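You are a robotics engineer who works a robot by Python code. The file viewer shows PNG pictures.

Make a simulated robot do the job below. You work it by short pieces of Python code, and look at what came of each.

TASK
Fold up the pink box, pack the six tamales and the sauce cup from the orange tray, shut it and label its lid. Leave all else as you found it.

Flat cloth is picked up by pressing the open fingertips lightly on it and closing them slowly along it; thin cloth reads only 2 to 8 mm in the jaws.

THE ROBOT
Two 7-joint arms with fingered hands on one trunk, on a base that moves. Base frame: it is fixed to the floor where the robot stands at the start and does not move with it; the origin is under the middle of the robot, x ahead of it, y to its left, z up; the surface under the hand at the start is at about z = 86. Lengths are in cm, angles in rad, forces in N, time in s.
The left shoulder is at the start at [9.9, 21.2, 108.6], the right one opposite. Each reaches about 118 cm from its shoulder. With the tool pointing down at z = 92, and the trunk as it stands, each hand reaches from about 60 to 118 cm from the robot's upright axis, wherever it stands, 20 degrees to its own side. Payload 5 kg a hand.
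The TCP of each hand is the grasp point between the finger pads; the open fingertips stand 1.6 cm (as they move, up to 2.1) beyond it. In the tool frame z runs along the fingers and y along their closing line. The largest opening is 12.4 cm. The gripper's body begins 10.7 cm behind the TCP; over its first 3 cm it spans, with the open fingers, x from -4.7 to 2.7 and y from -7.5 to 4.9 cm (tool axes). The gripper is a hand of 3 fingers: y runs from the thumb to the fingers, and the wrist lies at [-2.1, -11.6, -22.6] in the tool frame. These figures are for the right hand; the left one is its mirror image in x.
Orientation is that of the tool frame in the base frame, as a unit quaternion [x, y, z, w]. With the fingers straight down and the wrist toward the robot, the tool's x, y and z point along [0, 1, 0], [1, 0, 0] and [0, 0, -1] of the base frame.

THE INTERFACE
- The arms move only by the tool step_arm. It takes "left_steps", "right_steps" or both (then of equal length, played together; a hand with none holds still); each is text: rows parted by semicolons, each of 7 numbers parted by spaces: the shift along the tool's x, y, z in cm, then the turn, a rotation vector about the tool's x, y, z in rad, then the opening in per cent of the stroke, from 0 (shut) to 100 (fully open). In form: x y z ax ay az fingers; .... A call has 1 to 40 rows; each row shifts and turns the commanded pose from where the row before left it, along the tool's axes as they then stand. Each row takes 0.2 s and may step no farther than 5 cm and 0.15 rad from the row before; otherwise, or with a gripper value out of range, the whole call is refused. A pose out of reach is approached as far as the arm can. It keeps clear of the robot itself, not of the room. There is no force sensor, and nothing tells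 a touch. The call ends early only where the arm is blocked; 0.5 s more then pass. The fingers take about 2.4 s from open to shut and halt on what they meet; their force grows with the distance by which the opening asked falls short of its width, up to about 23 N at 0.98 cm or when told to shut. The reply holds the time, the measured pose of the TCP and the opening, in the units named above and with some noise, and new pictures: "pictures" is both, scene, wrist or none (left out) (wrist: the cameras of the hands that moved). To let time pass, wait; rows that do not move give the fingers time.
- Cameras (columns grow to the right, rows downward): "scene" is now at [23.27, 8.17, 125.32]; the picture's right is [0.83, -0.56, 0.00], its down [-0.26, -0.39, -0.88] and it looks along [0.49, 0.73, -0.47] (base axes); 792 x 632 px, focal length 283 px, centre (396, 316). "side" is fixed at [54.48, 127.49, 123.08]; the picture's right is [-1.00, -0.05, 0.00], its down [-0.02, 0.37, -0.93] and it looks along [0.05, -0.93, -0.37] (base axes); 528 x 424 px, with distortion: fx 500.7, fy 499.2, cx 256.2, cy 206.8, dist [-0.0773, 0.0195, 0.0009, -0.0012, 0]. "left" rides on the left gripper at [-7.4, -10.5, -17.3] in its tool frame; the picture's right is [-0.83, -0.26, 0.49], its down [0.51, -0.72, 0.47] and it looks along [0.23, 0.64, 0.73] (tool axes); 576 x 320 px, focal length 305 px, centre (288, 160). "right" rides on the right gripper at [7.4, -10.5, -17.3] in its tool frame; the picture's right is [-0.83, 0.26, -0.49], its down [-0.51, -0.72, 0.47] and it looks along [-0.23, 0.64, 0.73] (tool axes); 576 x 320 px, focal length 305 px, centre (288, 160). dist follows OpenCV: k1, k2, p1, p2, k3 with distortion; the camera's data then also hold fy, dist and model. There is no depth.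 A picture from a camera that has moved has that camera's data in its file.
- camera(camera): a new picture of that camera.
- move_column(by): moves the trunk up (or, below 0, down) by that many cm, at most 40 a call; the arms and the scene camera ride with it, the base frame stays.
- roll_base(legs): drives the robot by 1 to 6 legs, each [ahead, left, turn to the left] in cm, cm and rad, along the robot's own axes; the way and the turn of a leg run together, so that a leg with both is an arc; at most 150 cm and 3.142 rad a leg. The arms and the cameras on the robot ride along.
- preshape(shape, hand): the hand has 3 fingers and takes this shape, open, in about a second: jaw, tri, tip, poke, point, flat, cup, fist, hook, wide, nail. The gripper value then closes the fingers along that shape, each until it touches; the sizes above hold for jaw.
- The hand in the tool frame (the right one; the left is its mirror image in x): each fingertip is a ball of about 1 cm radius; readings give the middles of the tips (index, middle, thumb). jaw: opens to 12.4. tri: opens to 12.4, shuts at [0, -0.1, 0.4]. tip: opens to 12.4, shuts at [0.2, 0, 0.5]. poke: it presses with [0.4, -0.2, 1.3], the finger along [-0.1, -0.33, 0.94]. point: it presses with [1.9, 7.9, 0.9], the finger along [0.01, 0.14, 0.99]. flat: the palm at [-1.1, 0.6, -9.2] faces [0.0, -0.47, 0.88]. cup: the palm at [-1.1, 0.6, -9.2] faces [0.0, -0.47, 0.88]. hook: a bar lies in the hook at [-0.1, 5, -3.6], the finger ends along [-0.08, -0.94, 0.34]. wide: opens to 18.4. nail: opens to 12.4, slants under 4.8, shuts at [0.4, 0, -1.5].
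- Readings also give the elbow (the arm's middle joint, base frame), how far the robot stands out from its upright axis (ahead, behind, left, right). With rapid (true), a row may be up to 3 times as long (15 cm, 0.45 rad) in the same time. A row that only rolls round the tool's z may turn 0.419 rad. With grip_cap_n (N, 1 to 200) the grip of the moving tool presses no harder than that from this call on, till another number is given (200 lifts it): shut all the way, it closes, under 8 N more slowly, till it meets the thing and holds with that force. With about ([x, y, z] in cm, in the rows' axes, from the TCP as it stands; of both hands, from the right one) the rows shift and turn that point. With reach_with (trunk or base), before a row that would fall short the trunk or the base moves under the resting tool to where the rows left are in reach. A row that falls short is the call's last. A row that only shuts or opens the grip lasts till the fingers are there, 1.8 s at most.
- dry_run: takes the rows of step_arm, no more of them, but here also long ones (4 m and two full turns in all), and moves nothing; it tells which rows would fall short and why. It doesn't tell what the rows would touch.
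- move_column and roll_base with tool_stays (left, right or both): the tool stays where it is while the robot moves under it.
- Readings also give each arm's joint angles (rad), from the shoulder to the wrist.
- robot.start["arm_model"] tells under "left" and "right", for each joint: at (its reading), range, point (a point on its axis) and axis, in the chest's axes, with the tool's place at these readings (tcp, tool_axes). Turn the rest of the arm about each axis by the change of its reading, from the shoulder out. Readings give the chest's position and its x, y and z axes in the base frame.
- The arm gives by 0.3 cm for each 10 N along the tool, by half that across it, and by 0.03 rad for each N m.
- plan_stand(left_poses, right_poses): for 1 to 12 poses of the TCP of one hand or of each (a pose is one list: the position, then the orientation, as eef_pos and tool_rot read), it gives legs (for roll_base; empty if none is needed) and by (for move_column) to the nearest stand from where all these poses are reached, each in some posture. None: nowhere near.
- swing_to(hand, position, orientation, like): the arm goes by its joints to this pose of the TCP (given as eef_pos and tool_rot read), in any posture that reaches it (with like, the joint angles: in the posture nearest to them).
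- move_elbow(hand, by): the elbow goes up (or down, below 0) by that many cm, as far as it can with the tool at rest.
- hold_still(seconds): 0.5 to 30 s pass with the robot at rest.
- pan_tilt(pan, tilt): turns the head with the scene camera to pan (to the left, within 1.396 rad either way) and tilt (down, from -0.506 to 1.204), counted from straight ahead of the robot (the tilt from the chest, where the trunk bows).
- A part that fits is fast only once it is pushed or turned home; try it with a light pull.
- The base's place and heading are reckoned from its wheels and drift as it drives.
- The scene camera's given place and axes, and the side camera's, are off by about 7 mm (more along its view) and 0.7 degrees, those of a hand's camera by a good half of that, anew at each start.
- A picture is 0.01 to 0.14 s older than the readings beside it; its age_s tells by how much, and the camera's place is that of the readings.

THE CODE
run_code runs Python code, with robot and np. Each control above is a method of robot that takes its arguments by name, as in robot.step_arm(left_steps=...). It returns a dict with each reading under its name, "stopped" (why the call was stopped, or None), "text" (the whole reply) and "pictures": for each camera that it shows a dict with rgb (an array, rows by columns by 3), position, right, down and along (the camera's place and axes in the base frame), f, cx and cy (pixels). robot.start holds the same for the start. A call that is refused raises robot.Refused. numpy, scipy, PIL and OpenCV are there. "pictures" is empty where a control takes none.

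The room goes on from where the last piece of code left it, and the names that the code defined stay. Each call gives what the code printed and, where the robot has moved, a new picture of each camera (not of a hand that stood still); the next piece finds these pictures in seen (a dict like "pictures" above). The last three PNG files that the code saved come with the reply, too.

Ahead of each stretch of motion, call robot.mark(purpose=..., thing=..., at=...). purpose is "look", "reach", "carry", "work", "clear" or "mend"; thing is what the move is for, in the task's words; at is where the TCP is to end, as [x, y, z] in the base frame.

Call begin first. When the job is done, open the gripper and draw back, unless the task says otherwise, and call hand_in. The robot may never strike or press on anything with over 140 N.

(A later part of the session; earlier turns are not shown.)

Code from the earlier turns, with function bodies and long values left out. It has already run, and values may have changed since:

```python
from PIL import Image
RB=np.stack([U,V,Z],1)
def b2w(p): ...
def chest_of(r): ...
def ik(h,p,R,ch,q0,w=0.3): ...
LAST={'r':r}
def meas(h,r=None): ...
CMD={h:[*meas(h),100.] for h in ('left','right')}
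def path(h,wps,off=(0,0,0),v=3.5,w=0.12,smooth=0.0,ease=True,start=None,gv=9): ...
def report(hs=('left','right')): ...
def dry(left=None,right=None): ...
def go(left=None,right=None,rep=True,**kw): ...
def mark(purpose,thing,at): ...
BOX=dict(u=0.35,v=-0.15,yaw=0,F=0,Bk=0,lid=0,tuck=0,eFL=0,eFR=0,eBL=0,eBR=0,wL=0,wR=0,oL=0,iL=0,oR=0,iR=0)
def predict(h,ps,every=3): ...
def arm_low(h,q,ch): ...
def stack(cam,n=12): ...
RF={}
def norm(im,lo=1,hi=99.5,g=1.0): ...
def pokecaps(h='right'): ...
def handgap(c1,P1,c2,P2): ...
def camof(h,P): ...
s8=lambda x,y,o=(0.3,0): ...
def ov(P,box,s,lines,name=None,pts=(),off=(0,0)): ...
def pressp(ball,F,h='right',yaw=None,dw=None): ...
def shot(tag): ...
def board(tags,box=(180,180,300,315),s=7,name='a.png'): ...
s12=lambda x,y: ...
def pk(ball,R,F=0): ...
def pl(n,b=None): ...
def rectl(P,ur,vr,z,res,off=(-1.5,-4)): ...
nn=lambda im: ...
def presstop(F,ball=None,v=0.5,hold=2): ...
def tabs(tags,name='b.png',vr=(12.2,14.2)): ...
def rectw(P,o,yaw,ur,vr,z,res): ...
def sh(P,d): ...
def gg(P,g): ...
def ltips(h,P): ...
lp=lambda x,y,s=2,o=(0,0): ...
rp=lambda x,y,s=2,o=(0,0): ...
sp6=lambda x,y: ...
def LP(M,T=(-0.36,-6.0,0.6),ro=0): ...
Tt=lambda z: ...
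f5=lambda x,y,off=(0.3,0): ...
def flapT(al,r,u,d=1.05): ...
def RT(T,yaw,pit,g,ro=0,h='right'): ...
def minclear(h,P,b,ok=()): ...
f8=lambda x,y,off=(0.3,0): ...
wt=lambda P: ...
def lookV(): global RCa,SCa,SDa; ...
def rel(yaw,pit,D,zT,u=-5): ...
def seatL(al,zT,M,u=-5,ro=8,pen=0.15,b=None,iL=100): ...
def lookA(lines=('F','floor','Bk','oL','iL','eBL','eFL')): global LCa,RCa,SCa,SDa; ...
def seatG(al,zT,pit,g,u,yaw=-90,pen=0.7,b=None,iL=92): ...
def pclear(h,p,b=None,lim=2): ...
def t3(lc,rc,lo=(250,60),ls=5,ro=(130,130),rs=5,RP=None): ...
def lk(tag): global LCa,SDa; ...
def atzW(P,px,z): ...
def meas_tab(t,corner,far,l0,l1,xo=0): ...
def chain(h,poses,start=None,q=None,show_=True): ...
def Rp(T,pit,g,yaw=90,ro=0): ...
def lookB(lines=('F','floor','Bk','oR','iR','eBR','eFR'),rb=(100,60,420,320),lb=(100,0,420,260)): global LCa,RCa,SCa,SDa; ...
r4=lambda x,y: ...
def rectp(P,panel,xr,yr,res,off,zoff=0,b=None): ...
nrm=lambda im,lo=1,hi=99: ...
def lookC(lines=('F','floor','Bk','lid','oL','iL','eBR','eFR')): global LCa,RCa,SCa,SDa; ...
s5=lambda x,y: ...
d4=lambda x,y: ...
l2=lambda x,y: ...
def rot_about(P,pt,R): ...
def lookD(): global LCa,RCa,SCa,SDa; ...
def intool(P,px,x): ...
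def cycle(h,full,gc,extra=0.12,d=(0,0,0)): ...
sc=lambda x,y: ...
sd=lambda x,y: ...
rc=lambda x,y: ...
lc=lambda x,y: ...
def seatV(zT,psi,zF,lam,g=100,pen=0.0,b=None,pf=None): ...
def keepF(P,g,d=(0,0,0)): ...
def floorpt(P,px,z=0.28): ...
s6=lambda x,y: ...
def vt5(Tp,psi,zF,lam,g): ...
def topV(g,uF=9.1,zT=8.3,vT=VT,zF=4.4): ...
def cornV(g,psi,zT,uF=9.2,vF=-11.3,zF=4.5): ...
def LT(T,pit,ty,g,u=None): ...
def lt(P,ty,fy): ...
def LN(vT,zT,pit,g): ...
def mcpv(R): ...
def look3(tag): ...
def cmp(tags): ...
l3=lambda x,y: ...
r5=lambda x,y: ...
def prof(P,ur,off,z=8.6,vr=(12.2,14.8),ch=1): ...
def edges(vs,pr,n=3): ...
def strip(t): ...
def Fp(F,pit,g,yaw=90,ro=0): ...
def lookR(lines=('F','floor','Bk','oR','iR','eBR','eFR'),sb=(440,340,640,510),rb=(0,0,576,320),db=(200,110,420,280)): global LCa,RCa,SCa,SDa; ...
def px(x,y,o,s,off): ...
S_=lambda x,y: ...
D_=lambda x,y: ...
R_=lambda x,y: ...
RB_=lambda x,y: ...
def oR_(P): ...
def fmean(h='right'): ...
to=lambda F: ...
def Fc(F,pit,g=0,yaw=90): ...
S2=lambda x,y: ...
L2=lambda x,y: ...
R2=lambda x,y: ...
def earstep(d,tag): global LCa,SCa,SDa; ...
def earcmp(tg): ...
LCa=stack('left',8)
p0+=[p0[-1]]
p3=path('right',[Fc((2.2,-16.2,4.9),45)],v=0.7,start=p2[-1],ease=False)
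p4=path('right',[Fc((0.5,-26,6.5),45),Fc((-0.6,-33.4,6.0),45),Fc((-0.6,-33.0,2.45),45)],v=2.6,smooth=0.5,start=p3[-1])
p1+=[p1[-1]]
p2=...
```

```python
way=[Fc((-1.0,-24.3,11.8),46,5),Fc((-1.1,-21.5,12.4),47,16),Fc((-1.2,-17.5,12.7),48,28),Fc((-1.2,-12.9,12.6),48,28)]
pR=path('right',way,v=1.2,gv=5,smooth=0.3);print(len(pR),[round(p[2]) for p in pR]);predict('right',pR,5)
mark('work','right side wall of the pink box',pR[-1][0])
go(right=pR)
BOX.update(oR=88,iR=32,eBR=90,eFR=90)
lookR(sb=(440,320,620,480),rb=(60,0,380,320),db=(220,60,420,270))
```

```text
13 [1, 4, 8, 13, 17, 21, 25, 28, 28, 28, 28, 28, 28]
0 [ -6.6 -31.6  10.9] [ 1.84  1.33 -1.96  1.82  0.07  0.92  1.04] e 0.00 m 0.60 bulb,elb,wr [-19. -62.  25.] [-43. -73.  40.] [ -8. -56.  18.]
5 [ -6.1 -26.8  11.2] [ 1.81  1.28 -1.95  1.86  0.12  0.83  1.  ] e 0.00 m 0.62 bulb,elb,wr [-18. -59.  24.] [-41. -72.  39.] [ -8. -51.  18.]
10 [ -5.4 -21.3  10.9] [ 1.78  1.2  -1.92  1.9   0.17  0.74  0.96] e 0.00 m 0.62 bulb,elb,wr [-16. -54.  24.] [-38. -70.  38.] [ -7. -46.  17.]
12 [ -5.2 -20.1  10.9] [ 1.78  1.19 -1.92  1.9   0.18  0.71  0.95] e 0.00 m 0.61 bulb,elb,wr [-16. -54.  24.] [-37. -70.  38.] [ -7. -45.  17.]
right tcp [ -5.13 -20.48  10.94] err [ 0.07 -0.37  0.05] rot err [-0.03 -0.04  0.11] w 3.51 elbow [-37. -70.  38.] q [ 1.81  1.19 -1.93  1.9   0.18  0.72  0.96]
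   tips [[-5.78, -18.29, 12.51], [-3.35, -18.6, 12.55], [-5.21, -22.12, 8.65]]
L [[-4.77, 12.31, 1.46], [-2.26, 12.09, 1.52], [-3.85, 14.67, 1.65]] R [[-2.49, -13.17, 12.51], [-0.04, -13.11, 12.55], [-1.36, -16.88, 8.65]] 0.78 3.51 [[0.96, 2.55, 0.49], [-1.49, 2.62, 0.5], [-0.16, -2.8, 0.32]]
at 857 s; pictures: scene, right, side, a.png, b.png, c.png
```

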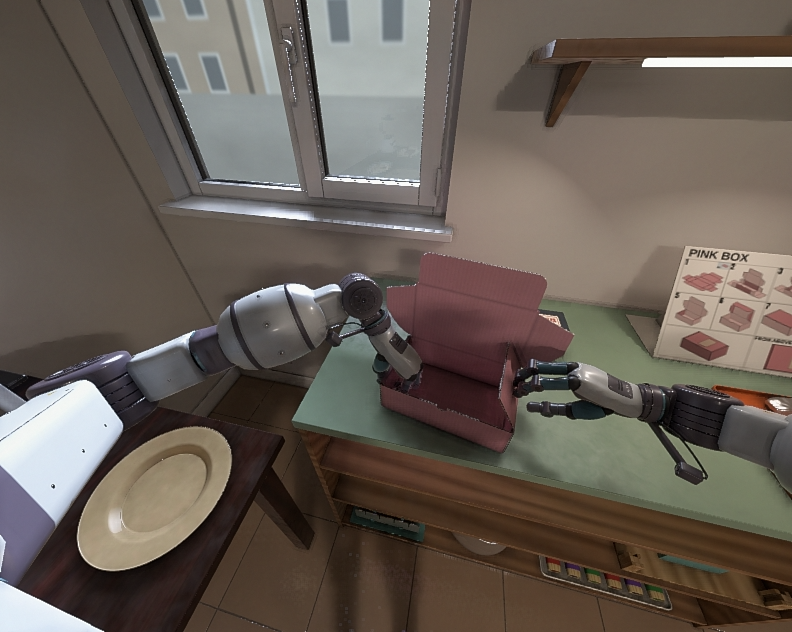

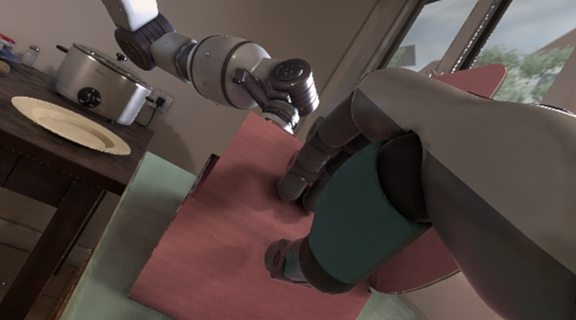

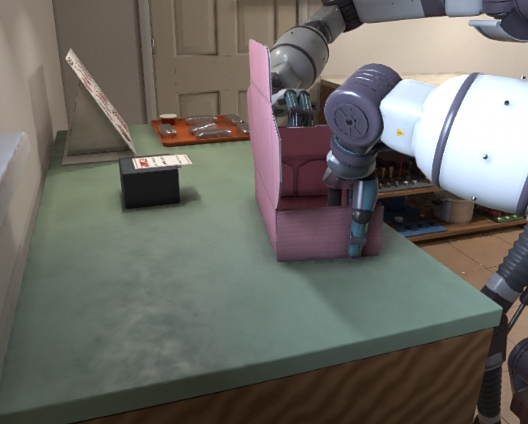

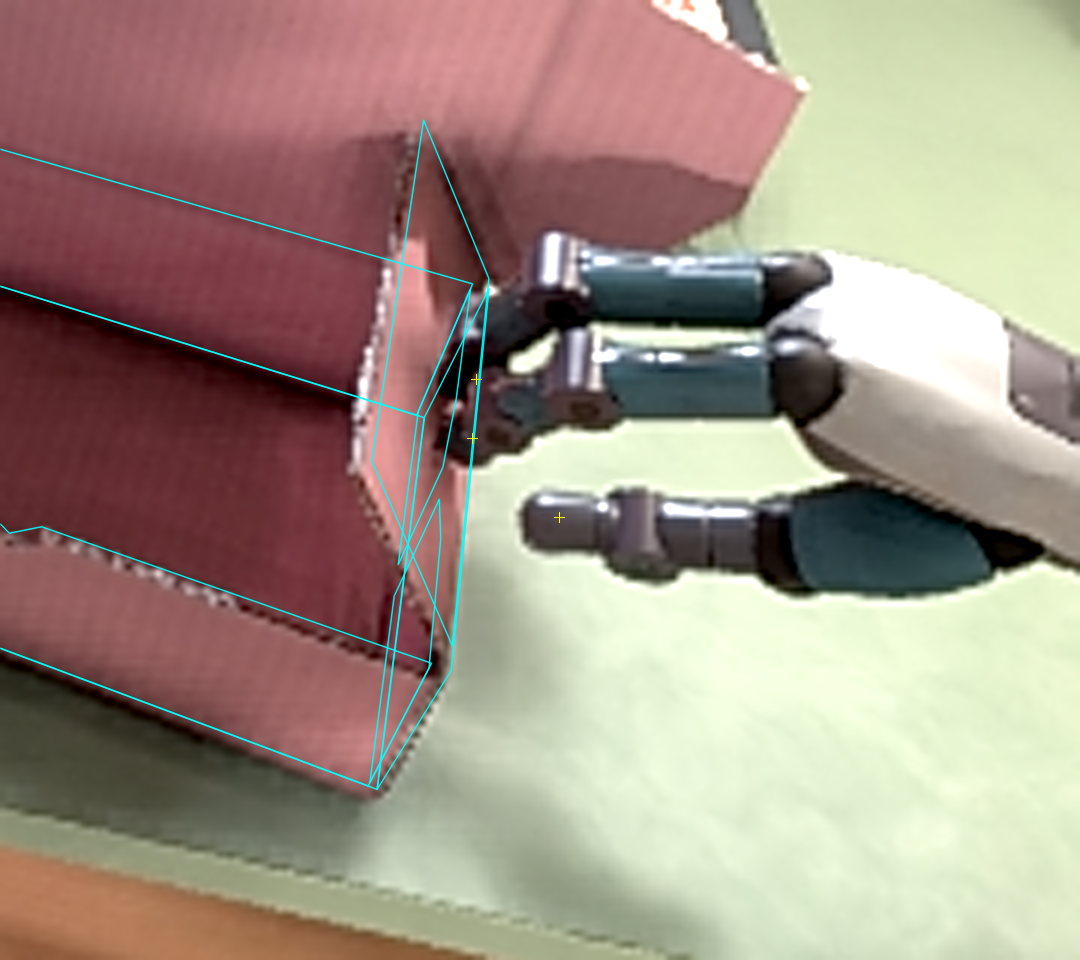

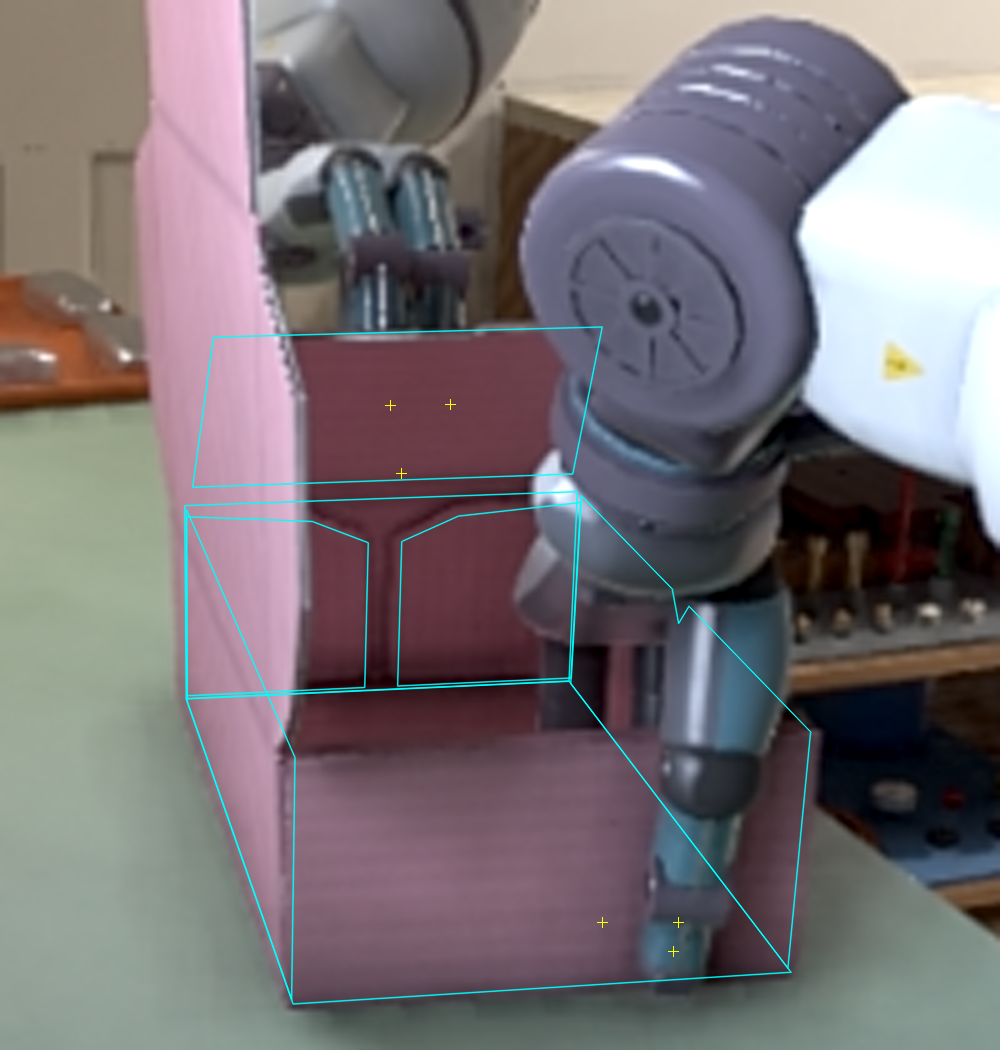

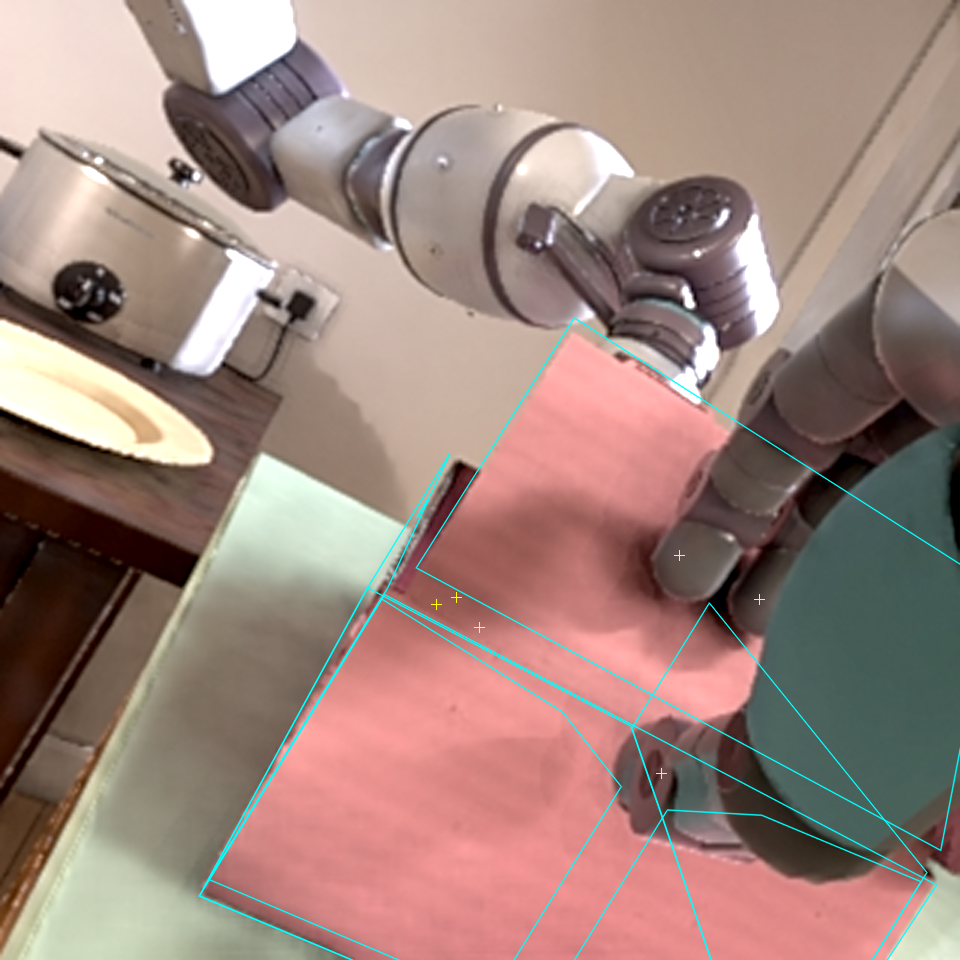

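```python
OFFR=np.array([0.07,-0.3,0.05]);UR=-1.3
def TR(v,z,pit,g,u=None): return oR_(Rp((UR if u is None else u,v,z),pit,g))
w1=[TR(-15.9,7.6,52,30),TR(-15.25,6.9,50,30),TR(-15.0,6.5,38,30),TR(-14.7,6.1,25,30)]
w2=[TR(-14.3,5.6,10,30),TR(-14.1,4.9,-8,30)]
pA=path('right',w1,v=0.7,w=0.06,smooth=0.2);pB=path('right',w2,v=0.8,w=0.06,start=pA[-1],smooth=0.2)
print(len(pA),len(pB));predict('right',pA+pB+[TR(-14.9,2.9,-8,0)],2)
dry(right=pA+pB)
```

```text
13 12
0 [ -5.1 -20.   10.7] [ 1.79  1.18 -1.92  1.9   0.2   0.72  0.93] e 0.00 m 0.61 bulb,elb,wr [-15. -53.  23.] [-37. -70.  37.] [ -7. -45.  17.]
2 [ -4.8 -19.2  10. ] [ 1.73  1.16 -1.89  1.88  0.26  0.75  0.87] e 0.00 m 0.64 bulb,elb,wr [-15. -53.  21.] [-36. -69.  36.] [ -6. -44.  15.]
4 [ -4.7 -18.5   9.2] [ 1.78  1.15 -1.93  1.89  0.21  0.69  0.92] e 0.00 m 0.62 bulb,elb,wr [-15. -52.  22.] [-35. -69.  37.] [ -6. -43.  16.]
6 [ -4.7 -18.1   8.8] [ 1.88  1.14 -2.    1.93  0.11  0.6   1.03] e 0.00 m 0.56 bulb,elb,wr [-14. -51.  24.] [-34. -69.  39.] [ -6. -42.  18.]
8 [ -4.6 -17.7   8.4] [ 2.    1.11 -2.11  1.95  0.01  0.51  1.16] e 0.00 m 0.46 bulb,elb,wr [-14. -50.  27.] [-33. -68.  41.] [ -6. -40.  20.]
10 [ -4.6 -17.4   7.9] [ 2.13  1.05 -2.23  1.98 -0.08  0.44  1.28] e 0.00 m 0.33 bulb,elb,wr [-13. -48.  29.] [-31. -67.  44.] [ -6. -38.  22.]
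12 [ -4.5 -17.2   7.7] [ 2.2   1.02 -2.3   1.99 -0.11  0.41  1.34] e 0.00 m 0.26 bulb,elb,wr [-12. -47.  30.] [-30. -66.  46.] [ -5. -37.  23.]
14 [ -4.5 -17.    7.4] [ 2.26  0.97 -2.37  2.   -0.14  0.37  1.39] e 0.00 m 0.20 bulb,elb,wr [-12. -46.  32.] [-29. -65.  48.] [ -5. -36.  24.]
16 [ -4.5 -16.7   6.9] [ 2.37  0.87 -2.49  2.01 -0.16  0.31  1.48] e 0.00 m 0.07 bulb,elb,wr [-11. -43.  34.] [-26. -62.  52.] [ -5. -34.  26.]
18 [ -4.4 -16.5   6.3] [ 2.44  0.77 -2.57  2.02 -0.27  0.27  1.65] e 0.00 m 0.00 bulb,elb,wr [-10. -41.  36.] [-24. -59.  56.] [ -4. -31.  27.]
20 [ -4.4 -16.3   5.7] [ 2.46  0.7  -2.57  2.02 -0.61  0.27  2.03] e 0.00 m 0.00 bulb,elb,wr [ -9. -38.  37.] [-22. -56.  57.] [ -4. -29.  28.]
22 [ -4.4 -16.2   5.1] [ 2.47  0.63 -2.57  2.02 -0.88  0.31  2.35] e 0.00 m 0.00 bulb,elb,wr [ -8. -35.  38.] [-21. -54.  59.] [ -4. -26.  29.]
24 [ -4.4 -16.1   4.8] [ 2.47  0.6  -2.57  2.01 -0.99  0.33  2.48] e 0.00 m 0.00 bulb,elb,wr [ -8. -34.  39.] [-20. -52.  59.] [ -3. -25.  29.]
25 [ -4.8 -18.7   3.1] [ 2.44  0.66 -2.57  2.01 -1.04  0.35  2.46] e 0.00 m 0.00 bulb,elb,wr [ -8. -36.  37.] [-21. -55.  57.] [ -4. -27.  27.]
right 25 every row is in reach
right fingertips at the last pose, as now bent (base frame): [[49.2, 33.4, 90.1], [51.6, 33.9, 90.0], [51.2, 28.3, 90.9]]
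at 857 s; pictures: scene, side
```

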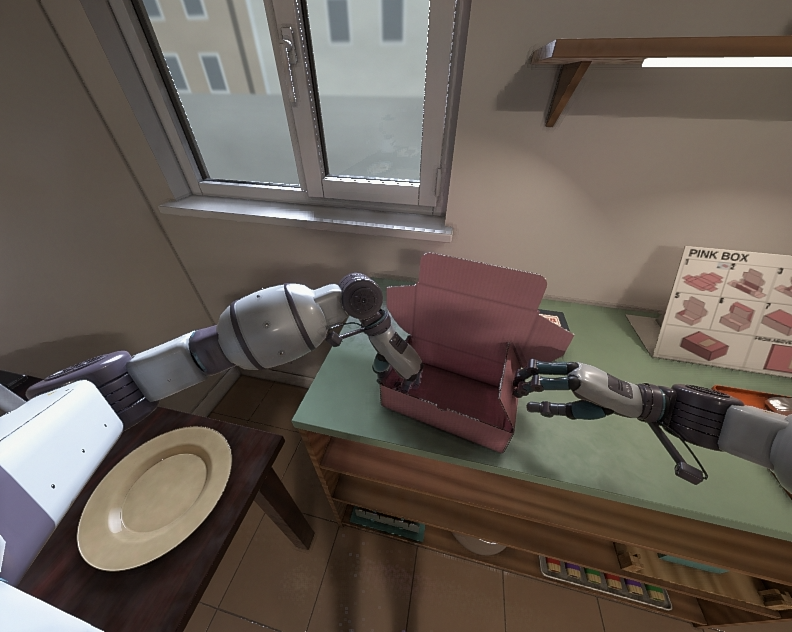

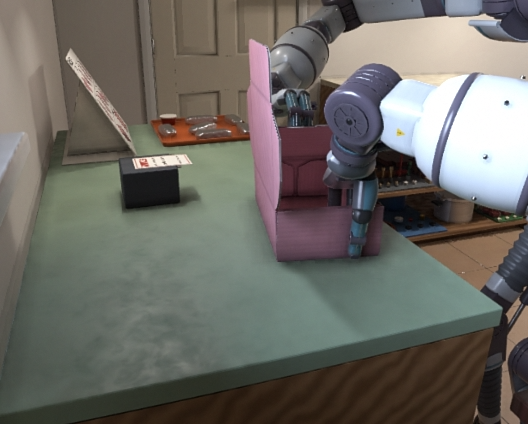

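```python
r=LAST['r'];ch=chest_of(r);P=CMD['right']
for q0 in ([1.23,1.19,-1.29,1.9,-0.2,0.8,1.2],[0.95,1.12,-0.95,1.9,-0.5,0.85,1.4],[0.75,0.95,-0.6,1.9,-0.7,1.0,1.6]):
    q,e,m=ik('right',b2w(P[0]),RB@P[1],ch,np.array(q0),w=0.05);print(q.round(2),[x.round(0) for x in arm_low('right',q,ch)])
    for o in chain('right',w1[2:]+w2+[TR(-14.9,2.9,-8,0)],q=q): print('   ',o)
```

```text
[ 1.27  1.2  -1.28  1.91 -0.19  0.71  1.28] [array([-17., -54.,  21.]), array([-41., -70.,  30.]), array([ -7., -45.,  17.])]
    (np.float64(0.57), np.float64(0.0), [1.43, 1.16, -1.43, 1.94, -0.43, 0.6, 1.51], [[-15.0, -51.0, 23.0], [-38.0, -69.0, 31.0], [-6.0, -41.0, 19.0]])
    (np.float64(0.52), np.float64(0.0), [1.69, 1.12, -1.66, 1.99, -0.79, 0.53, 1.9], [[-14.0, -48.0, 27.0], [-34.0, -68.0, 35.0], [-5.0, -37.0, 23.0]])
    (np.float64(0.49), np.float64(0.0), [1.93, 1.02, -1.88, 2.02, -1.18, 0.57, 2.37], [[-12.0, -43.0, 31.0], [-30.0, -66.0, 40.0], [-5.0, -32.0, 27.0]])
    (np.float64(0.24), np.float64(0.0), [2.08, 0.86, -2.02, 2.01, -1.47, 0.73, 2.76], [[-9.0, -37.0, 34.0], [-23.0, -61.0, 45.0], [-3.0, -25.0, 29.0]])
    (np.float64(0.3), np.float64(0.0), [2.06, 0.9, -2.03, 2.01, -1.47, 0.72, 2.7], [[-10.0, -39.0, 32.0], [-25.0, -62.0, 44.0], [-4.0, -27.0, 27.0]])
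[ 0.98  1.14 -0.9   1.91 -0.43  0.75  1.48] [array([-18., -53.,  19.]), array([-43., -69.,  25.]), array([ -7., -45.,  17.])]
    (np.float64(0.57), np.float64(0.0), [1.13, 1.12, -1.06, 1.94, -0.68, 0.67, 1.71], [[-16.0, -51.0, 21.0], [-40.0, -68.0, 26.0], [-6.0, -41.0, 19.0]])
    (np.float64(0.52), np.float64(0.0), [1.34, 1.11, -1.23, 1.99, -1.03, 0.66, 2.08], [[-15.0, -48.0, 25.0], [-37.0, -68.0, 29.0], [-5.0, -37.0, 23.0]])
    (np.float64(0.49), np.float64(0.0), [1.51, 1.04, -1.36, 2.02, -1.39, 0.79, 2.48], [[-12.0, -43.0, 28.0], [-32.0, -66.0, 31.0], [-5.0, -32.0, 27.0]])
    (np.float64(0.24), np.float64(0.0), [1.64, 0.91, -1.47, 2.01, -1.64, 1.04, 2.76], [[-10.0, -37.0, 30.0], [-27.0, -62.0, 32.0], [-3.0, -25.0, 29.0]])
    (np.float64(0.29), np.float64(0.0), [1.61, 0.95, -1.47, 2.01, -1.64, 1.01, 2.71], [[-11.0, -39.0, 28.0], [-28.0, -64.0, 32.0], [-4.0, -27.0, 27.0]])
[ 0.74  1.01 -0.56  1.91 -0.69  0.85  1.69] [array([-18., -52.,  17.]), array([-45., -66.,  18.]), array([ -7., -45.,  17.])]
    (np.float64(0.57), np.float64(0.0), [0.88, 1.02, -0.72, 1.94, -0.92, 0.79, 1.89], [[-17.0, -50.0, 19.0], [-42.0, -66.0, 20.0], [-6.0, -41.0, 19.0]])
    (np.float64(0.52), np.float64(0.0), [1.05, 1.02, -0.86, 1.99, -1.21, 0.82, 2.2], [[-15.0, -47.0, 22.0], [-39.0, -66.0, 22.0], [-5.0, -37.0, 23.0]])
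    (np.float64(0.49), np.float64(0.0), [1.21, 0.97, -0.98, 2.02, -1.51, 0.98, 2.5], [[-13.0, -43.0, 25.0], [-34.0, -65.0, 23.0], [-5.0, -32.0, 27.0]])
    (np.float64(0.27), np.float64(0.0), [1.35, 0.85, -1.11, 2.01, -1.75, 1.24, 2.74], [[-11.0, -37.0, 27.0], [-29.0, -61.0, 24.0], [-3.0, -25.0, 29.0]])
    (np.float64(0.32), np.float64(0.0), [1.32, 0.9, -1.11, 2.01, -1.73, 1.21, 2.68], [[-11.0, -39.0, 26.0], [-31.0, -62.0, 24.0], [-4.0, -27.0, 27.0]])
at 857 s; pictures: none, as the robot has not moved
```

```python
mark('work','right inner wall of the pink box',pA[-1][0])
LAST['r']=robot.move_elbow(hand='right',by=-10);print(LAST['r']['stopped']);report(('right',))
OFFR=meas('right')[0]-CMD['right'][0];print(OFFR)
w1=[TR(-15.9,7.6,52,30),TR(-15.25,6.9,50,30),TR(-15.0,6.5,38,30),TR(-14.7,6.1,25,30)]
pA=path('right',w1,v=0.7,w=0.06,smooth=0.2)
go(right=pA)
BOX.update(oR=90,iR=110)
lookR(sb=(440,320,620,480),rb=(60,0,380,320),db=(220,60,420,270))
```

```text
None
right tcp [ -5.15 -20.44  10.96] err [ 0.05 -0.34  0.07] rot err [-0.    0.07  0.16] w 3.42 elbow [-42. -70.  28.] q [ 1.14  1.18 -1.12  1.9  -0.28  0.73  1.35]
   tips [[-5.57, -18.29, 12.6], [-3.37, -18.56, 12.57], [-5.23, -22.09, 8.67]]
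[ 0.05 -0.34  0.07]
right tcp [ -4.3  -17.8    7.93] err [ 0.22 -0.63  0.29] rot err [ 0.22 -0.27 -0.47] w 3.71 elbow [-35. -69.  33.] q [ 1.54  1.13 -1.49  1.98 -0.87  0.58  1.96]
   tips [[-4.74, -14.9, 8.74], [-2.42, -15.15, 8.74], [-4.72, -20.34, 6.29]]
L [[-4.62, 12.14, 1.45], [-2.2, 11.95, 1.46], [-3.79, 14.53, 1.59]] R [[-1.96, -9.67, 8.74], [0.38, -9.57, 8.74], [-1.14, -15.04, 6.29]] 0.75 3.71 [[0.89, 2.87, 0.46], [-1.45, 2.97, 0.51], [0.03, -3.03, 0.38]]
at 862 s; pictures: scene, right, side, a.png, b.png, c.png
```

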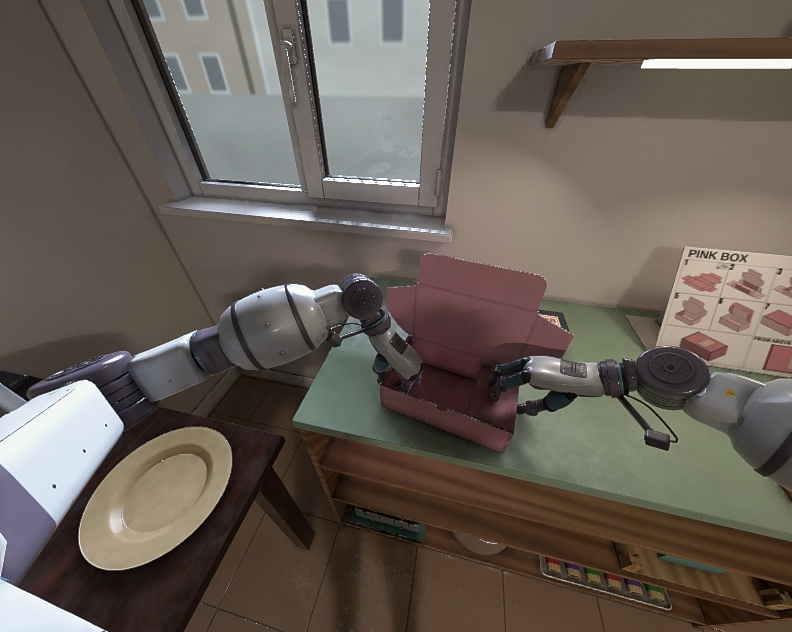

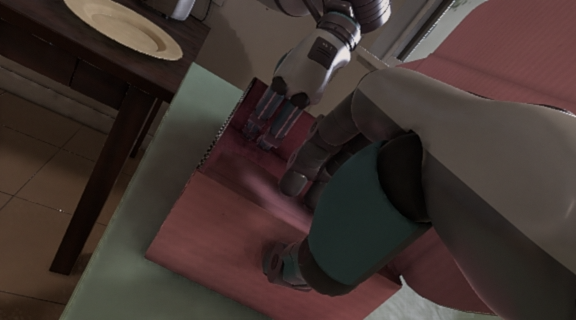

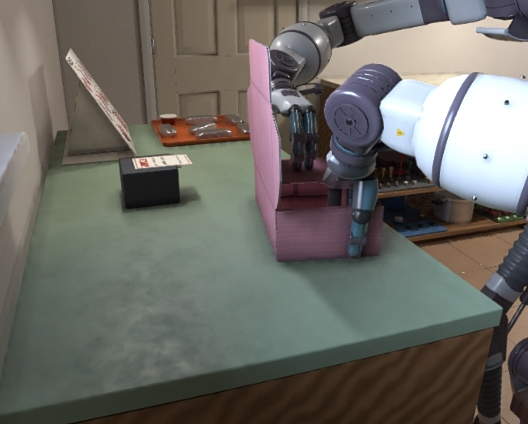

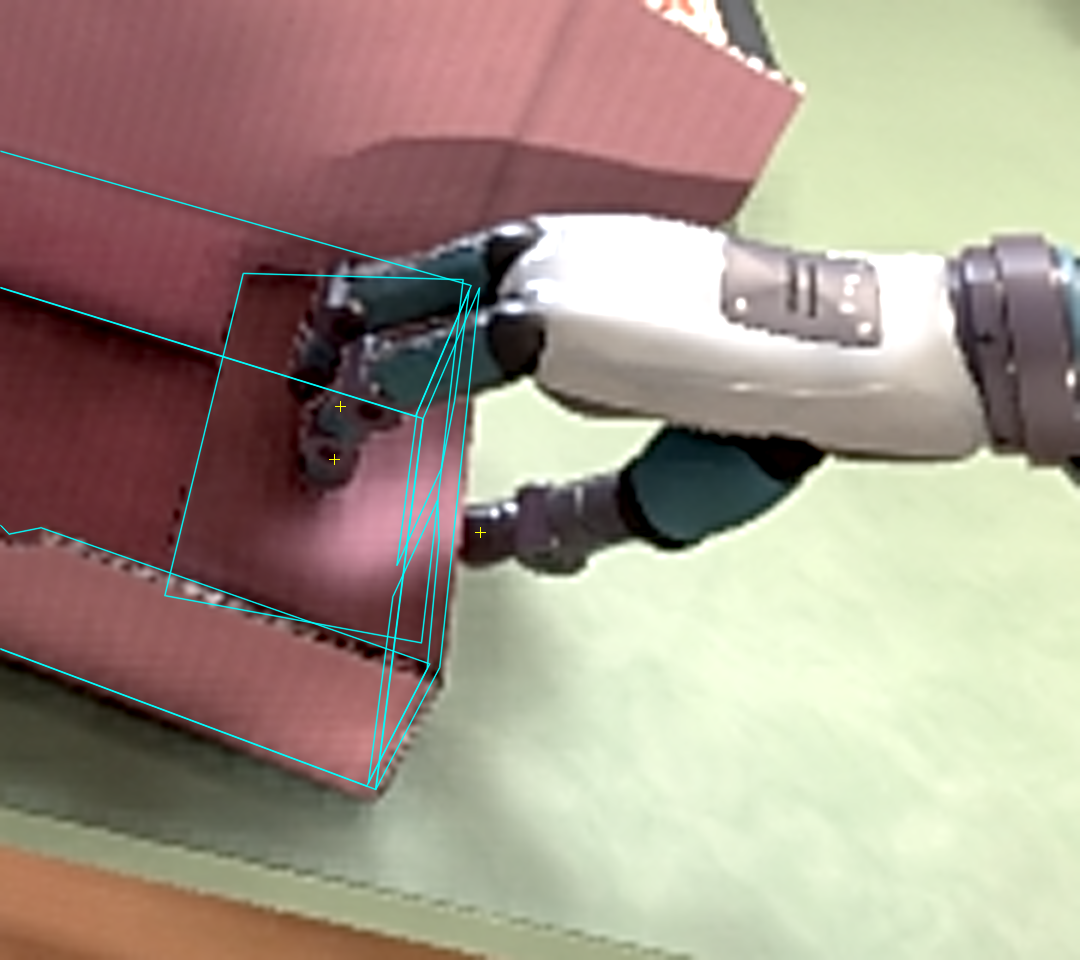

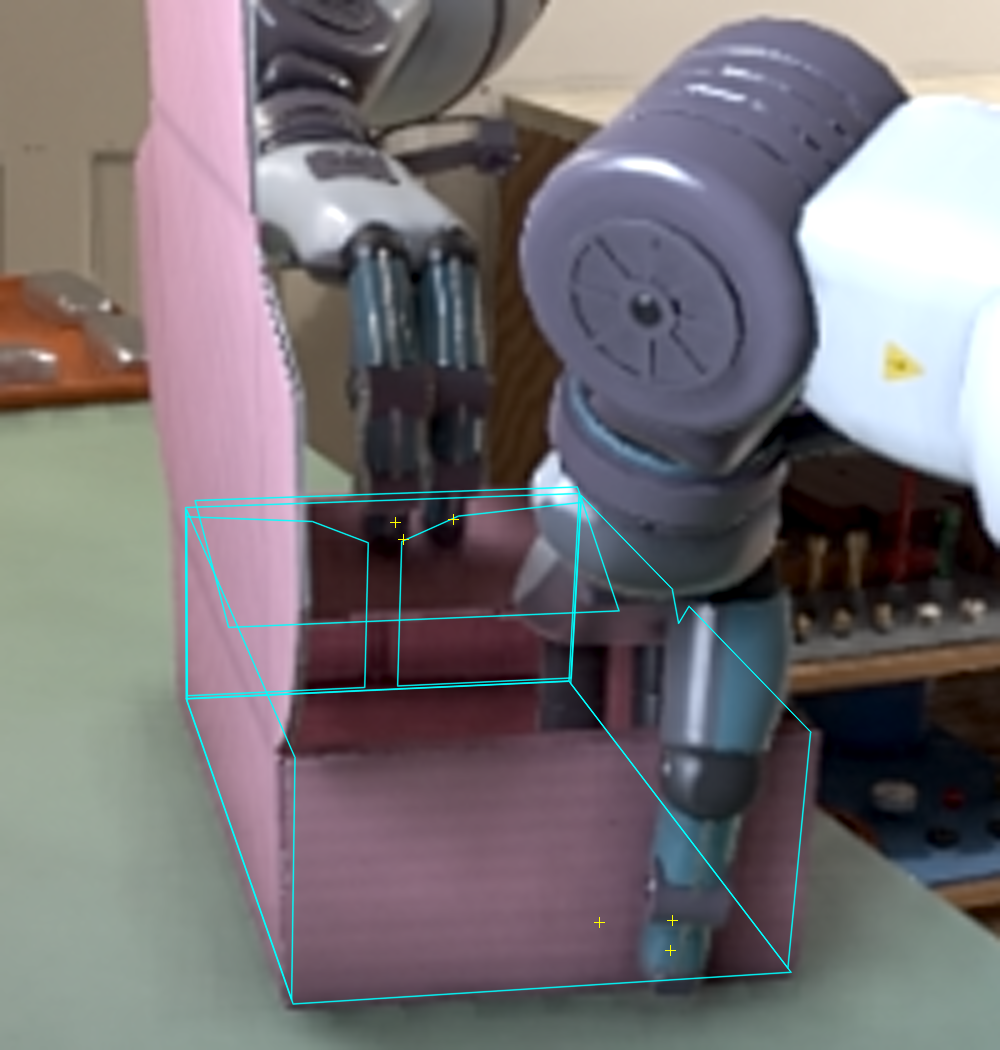

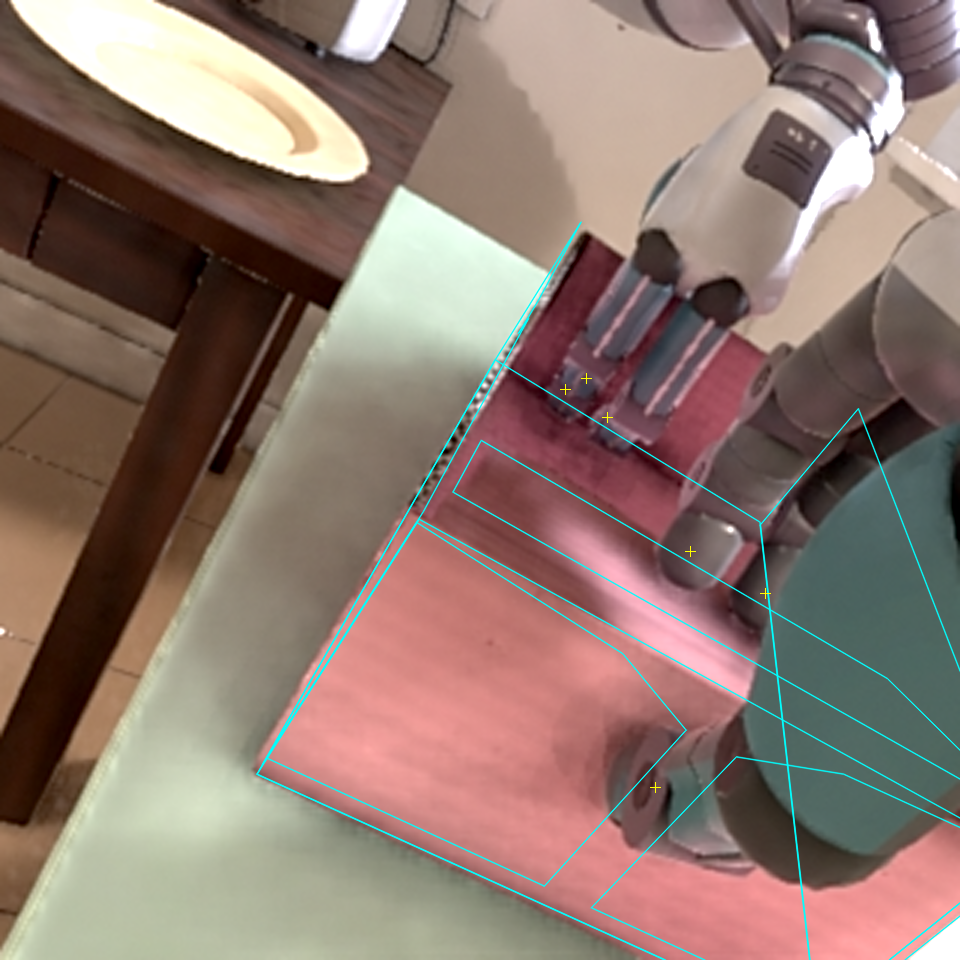

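```python
w2=[TR(-14.45,5.6,10,30),TR(-14.3,4.9,-7,30)]
pB=path('right',w2,v=0.8,w=0.06,smooth=0.2);predict('right',pB,4)
mark('work','right inner wall of the pink box',pB[-1][0])
go(right=pB)
BOX.update(oR=90,iR=140)
lookR(sb=(440,320,620,480),rb=(60,0,380,320),db=(220,60,420,270))
```

```text
0 [ -4.5 -17.1   7.6] [ 1.57  1.12 -1.52  1.99 -0.92  0.58  2.01] e 0.00 m 0.52 bulb,elb,wr [-14. -48.  26.] [-35. -68.  33.] [ -5. -37.  23.]
4 [ -4.4 -16.7   6.6] [ 1.74  1.06 -1.66  2.02 -1.23  0.63  2.36] e 0.00 m 0.50 bulb,elb,wr [-12. -44.  29.] [-31. -67.  36.] [ -5. -33.  26.]
8 [ -4.4 -16.4   5.5] [ 1.85  0.96 -1.76  2.02 -1.46  0.76  2.65] e 0.00 m 0.36 bulb,elb,wr [-10. -40.  31.] [-27. -64.  38.] [ -4. -28.  28.]
11 [ -4.4 -16.3   4.9] [ 1.89  0.91 -1.79  2.01 -1.54  0.85  2.75] e 0.00 m 0.25 bulb,elb,wr [ -9. -38.  32.] [-25. -62.  39.] [ -4. -25.  29.]
right tcp [ -4.34 -17.06   5.13] err [ 0.04 -0.76  0.26] rot err [-0.26 -0.47 -0.15] w 3.88 elbow [-25. -62.  39.] q [ 1.89  0.92 -1.78  2.01 -1.54  0.85  2.74]
   tips [[-4.91, -14.59, 4.49], [-2.46, -14.72, 4.37], [-4.75, -20.42, 5.11]]
L [[-4.62, 12.14, 1.45], [-2.2, 11.95, 1.46], [-3.79, 14.53, 1.59]] R [[-2.17, -9.38, 4.49], [0.27, -9.14, 4.37], [-1.16, -15.12, 5.11]] 0.75 3.88 [[0.94, 2.42, 0.33], [-1.5, 2.68, 0.44], [-0.1, -3.35, 0.44]]
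at 865 s; pictures: scene, right, side, a.png, b.png, c.png
```

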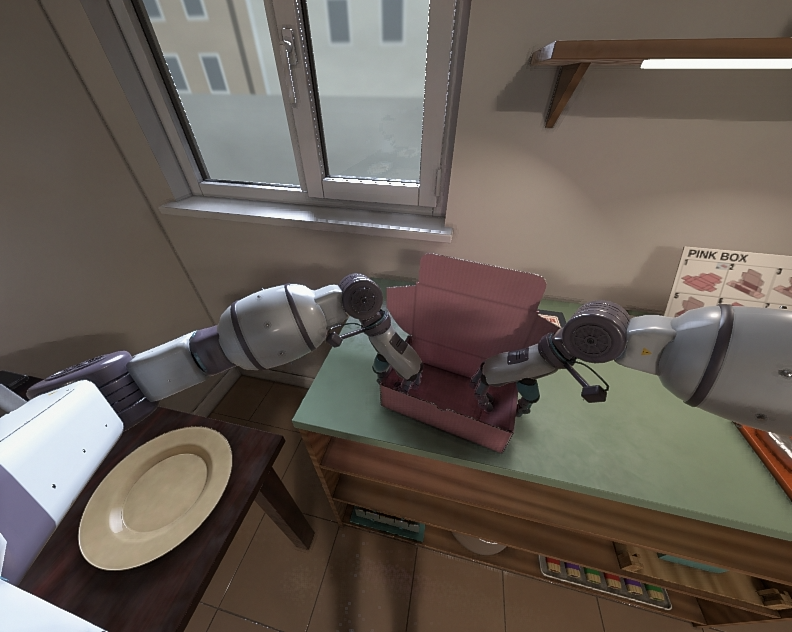

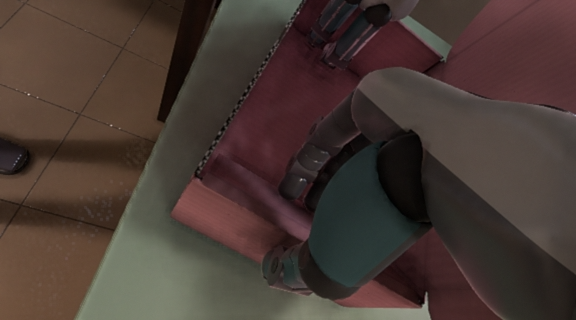

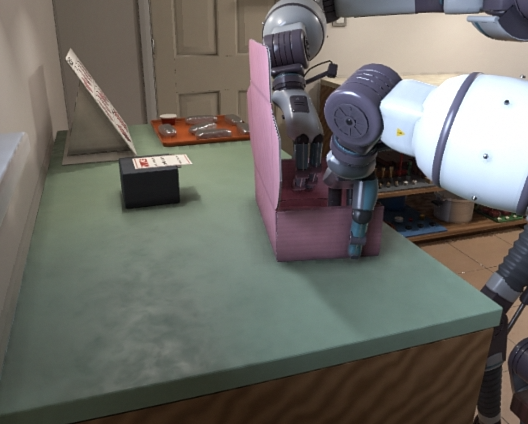

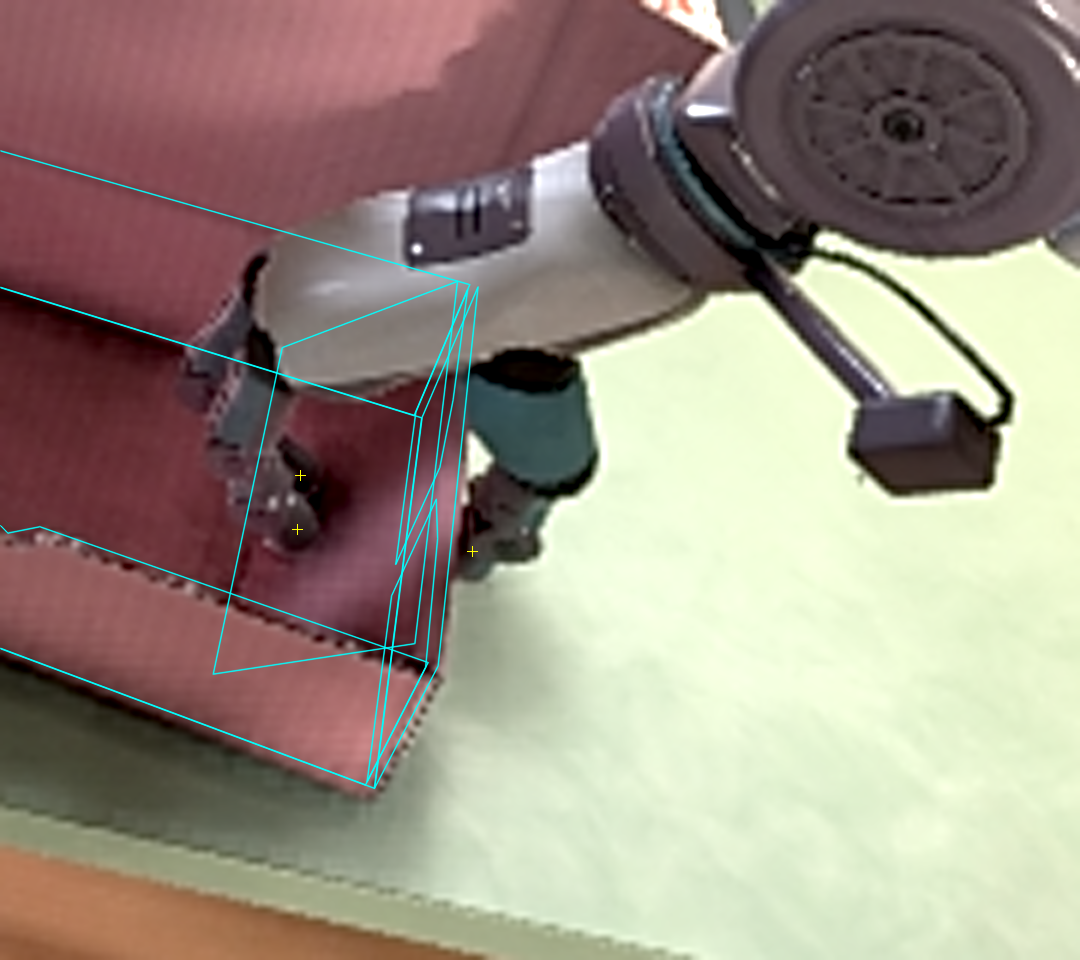

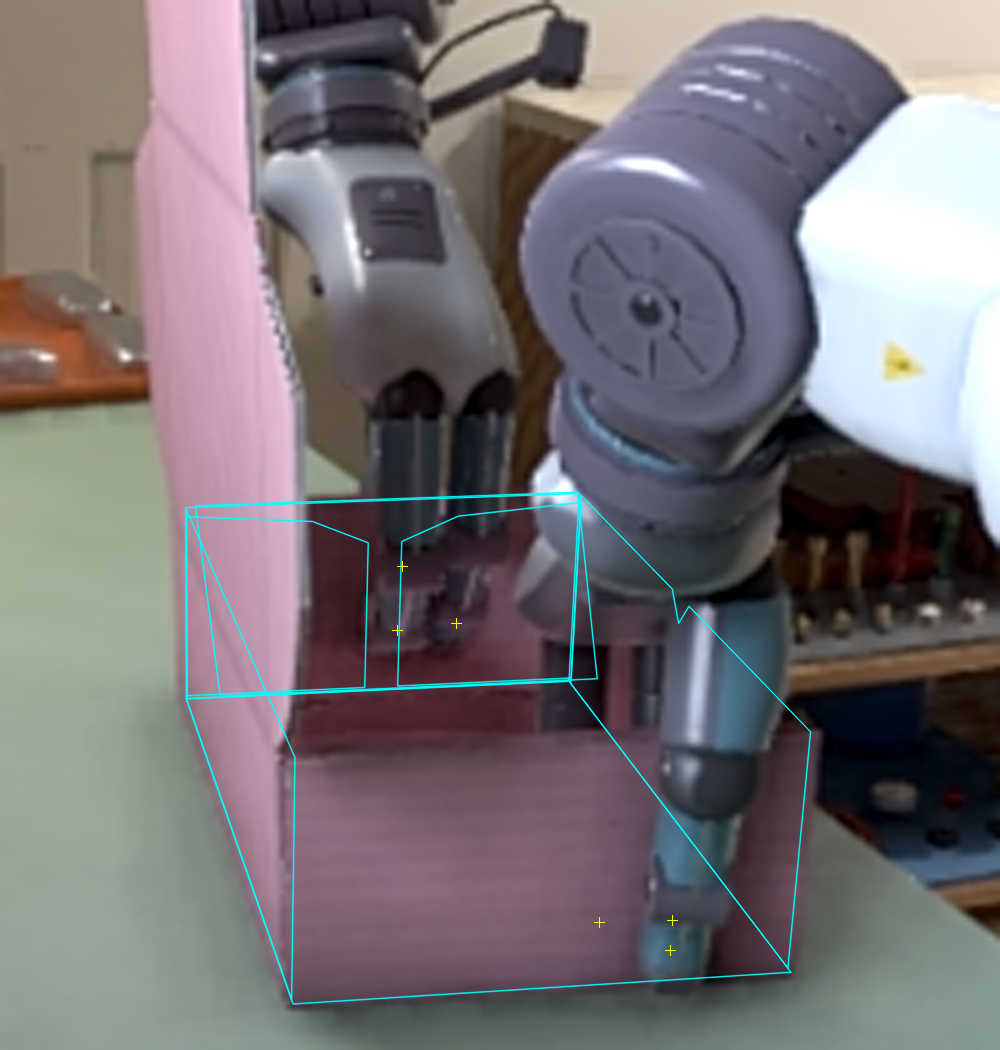

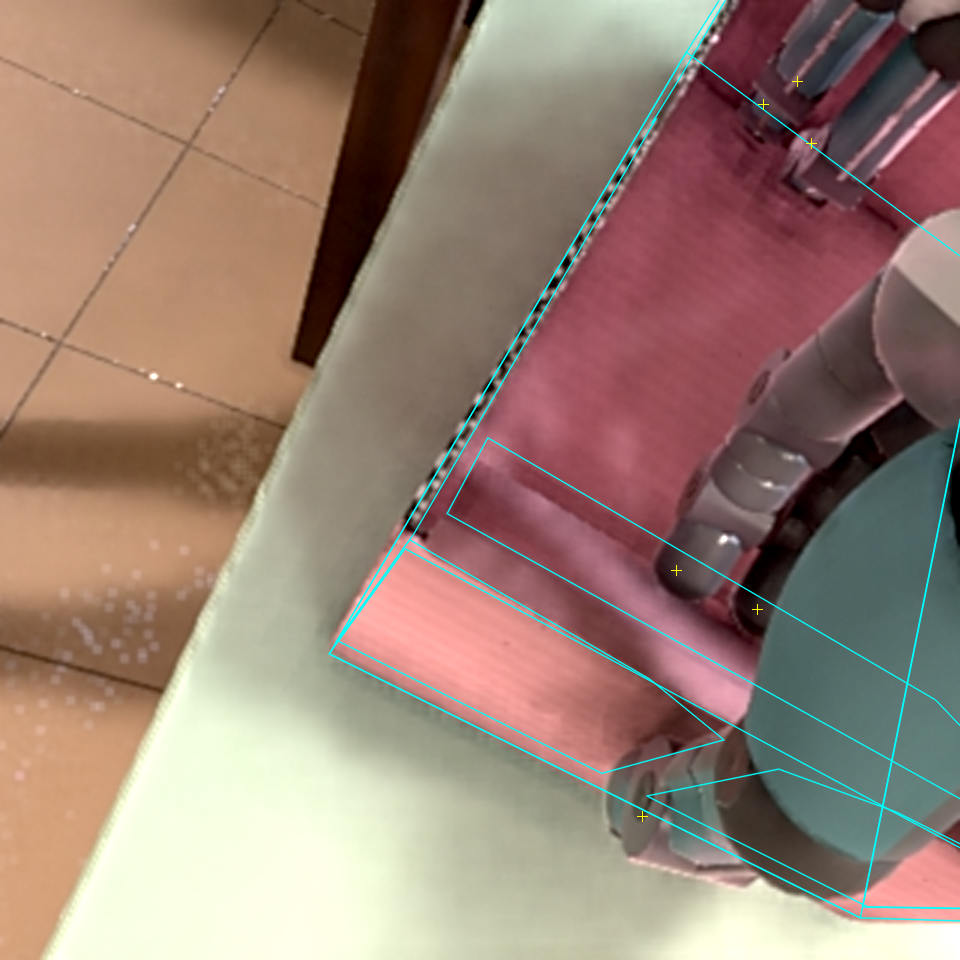

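```python
OFFR=np.array([0.05,-0.6,0.2])
pC=path('right',[TR(-14.6,4.3,-7,23),TR(-14.6,3.7,-7,15)],v=0.5,gv=3.2,ease=False);print([round(p[2],1) for p in pC])
mark('work','pink box: press the right inner wall out against the ears',pC[-1][0])
go(right=pC+[pC[-1]])
BOX.update(iR=167)
lookR(sb=(440,320,620,480),rb=(140,100,460,320),db=(220,100,420,270))
RF['t0']=stack('right',16);RF['t0']['r']=LAST['r'];RF['t0s']=stack('side',24)
```

```text
[27.0, 24.0, 21.0, 18.0, 15.0]
right tcp [ -4.46 -17.88   4.34] err [ 0.1  -0.63  0.69] rot err [-0.26 -0.47 -0.15] w 2.98 elbow [-26. -63.  39.] q [ 1.89  0.93 -1.8   2.01 -1.54  0.83  2.72]
   tips [[-4.97, -16.2, 3.89], [-2.76, -16.26, 3.98], [-4.79, -20.2, 4.55]]
L [[-4.63, 12.13, 1.45], [-2.21, 11.94, 1.46], [-3.8, 14.52, 1.59]] R [[-2.0, -10.98, 3.89], [0.2, -10.71, 3.98], [-1.22, -14.91, 4.55]] 0.74 2.98 [[0.76, 1.63, 0.24], [-1.44, 1.89, 0.14], [-0.03, -2.35, 0.08]]
at 866 s; pictures: scene, right, side, a.png, b.png, c.png
```

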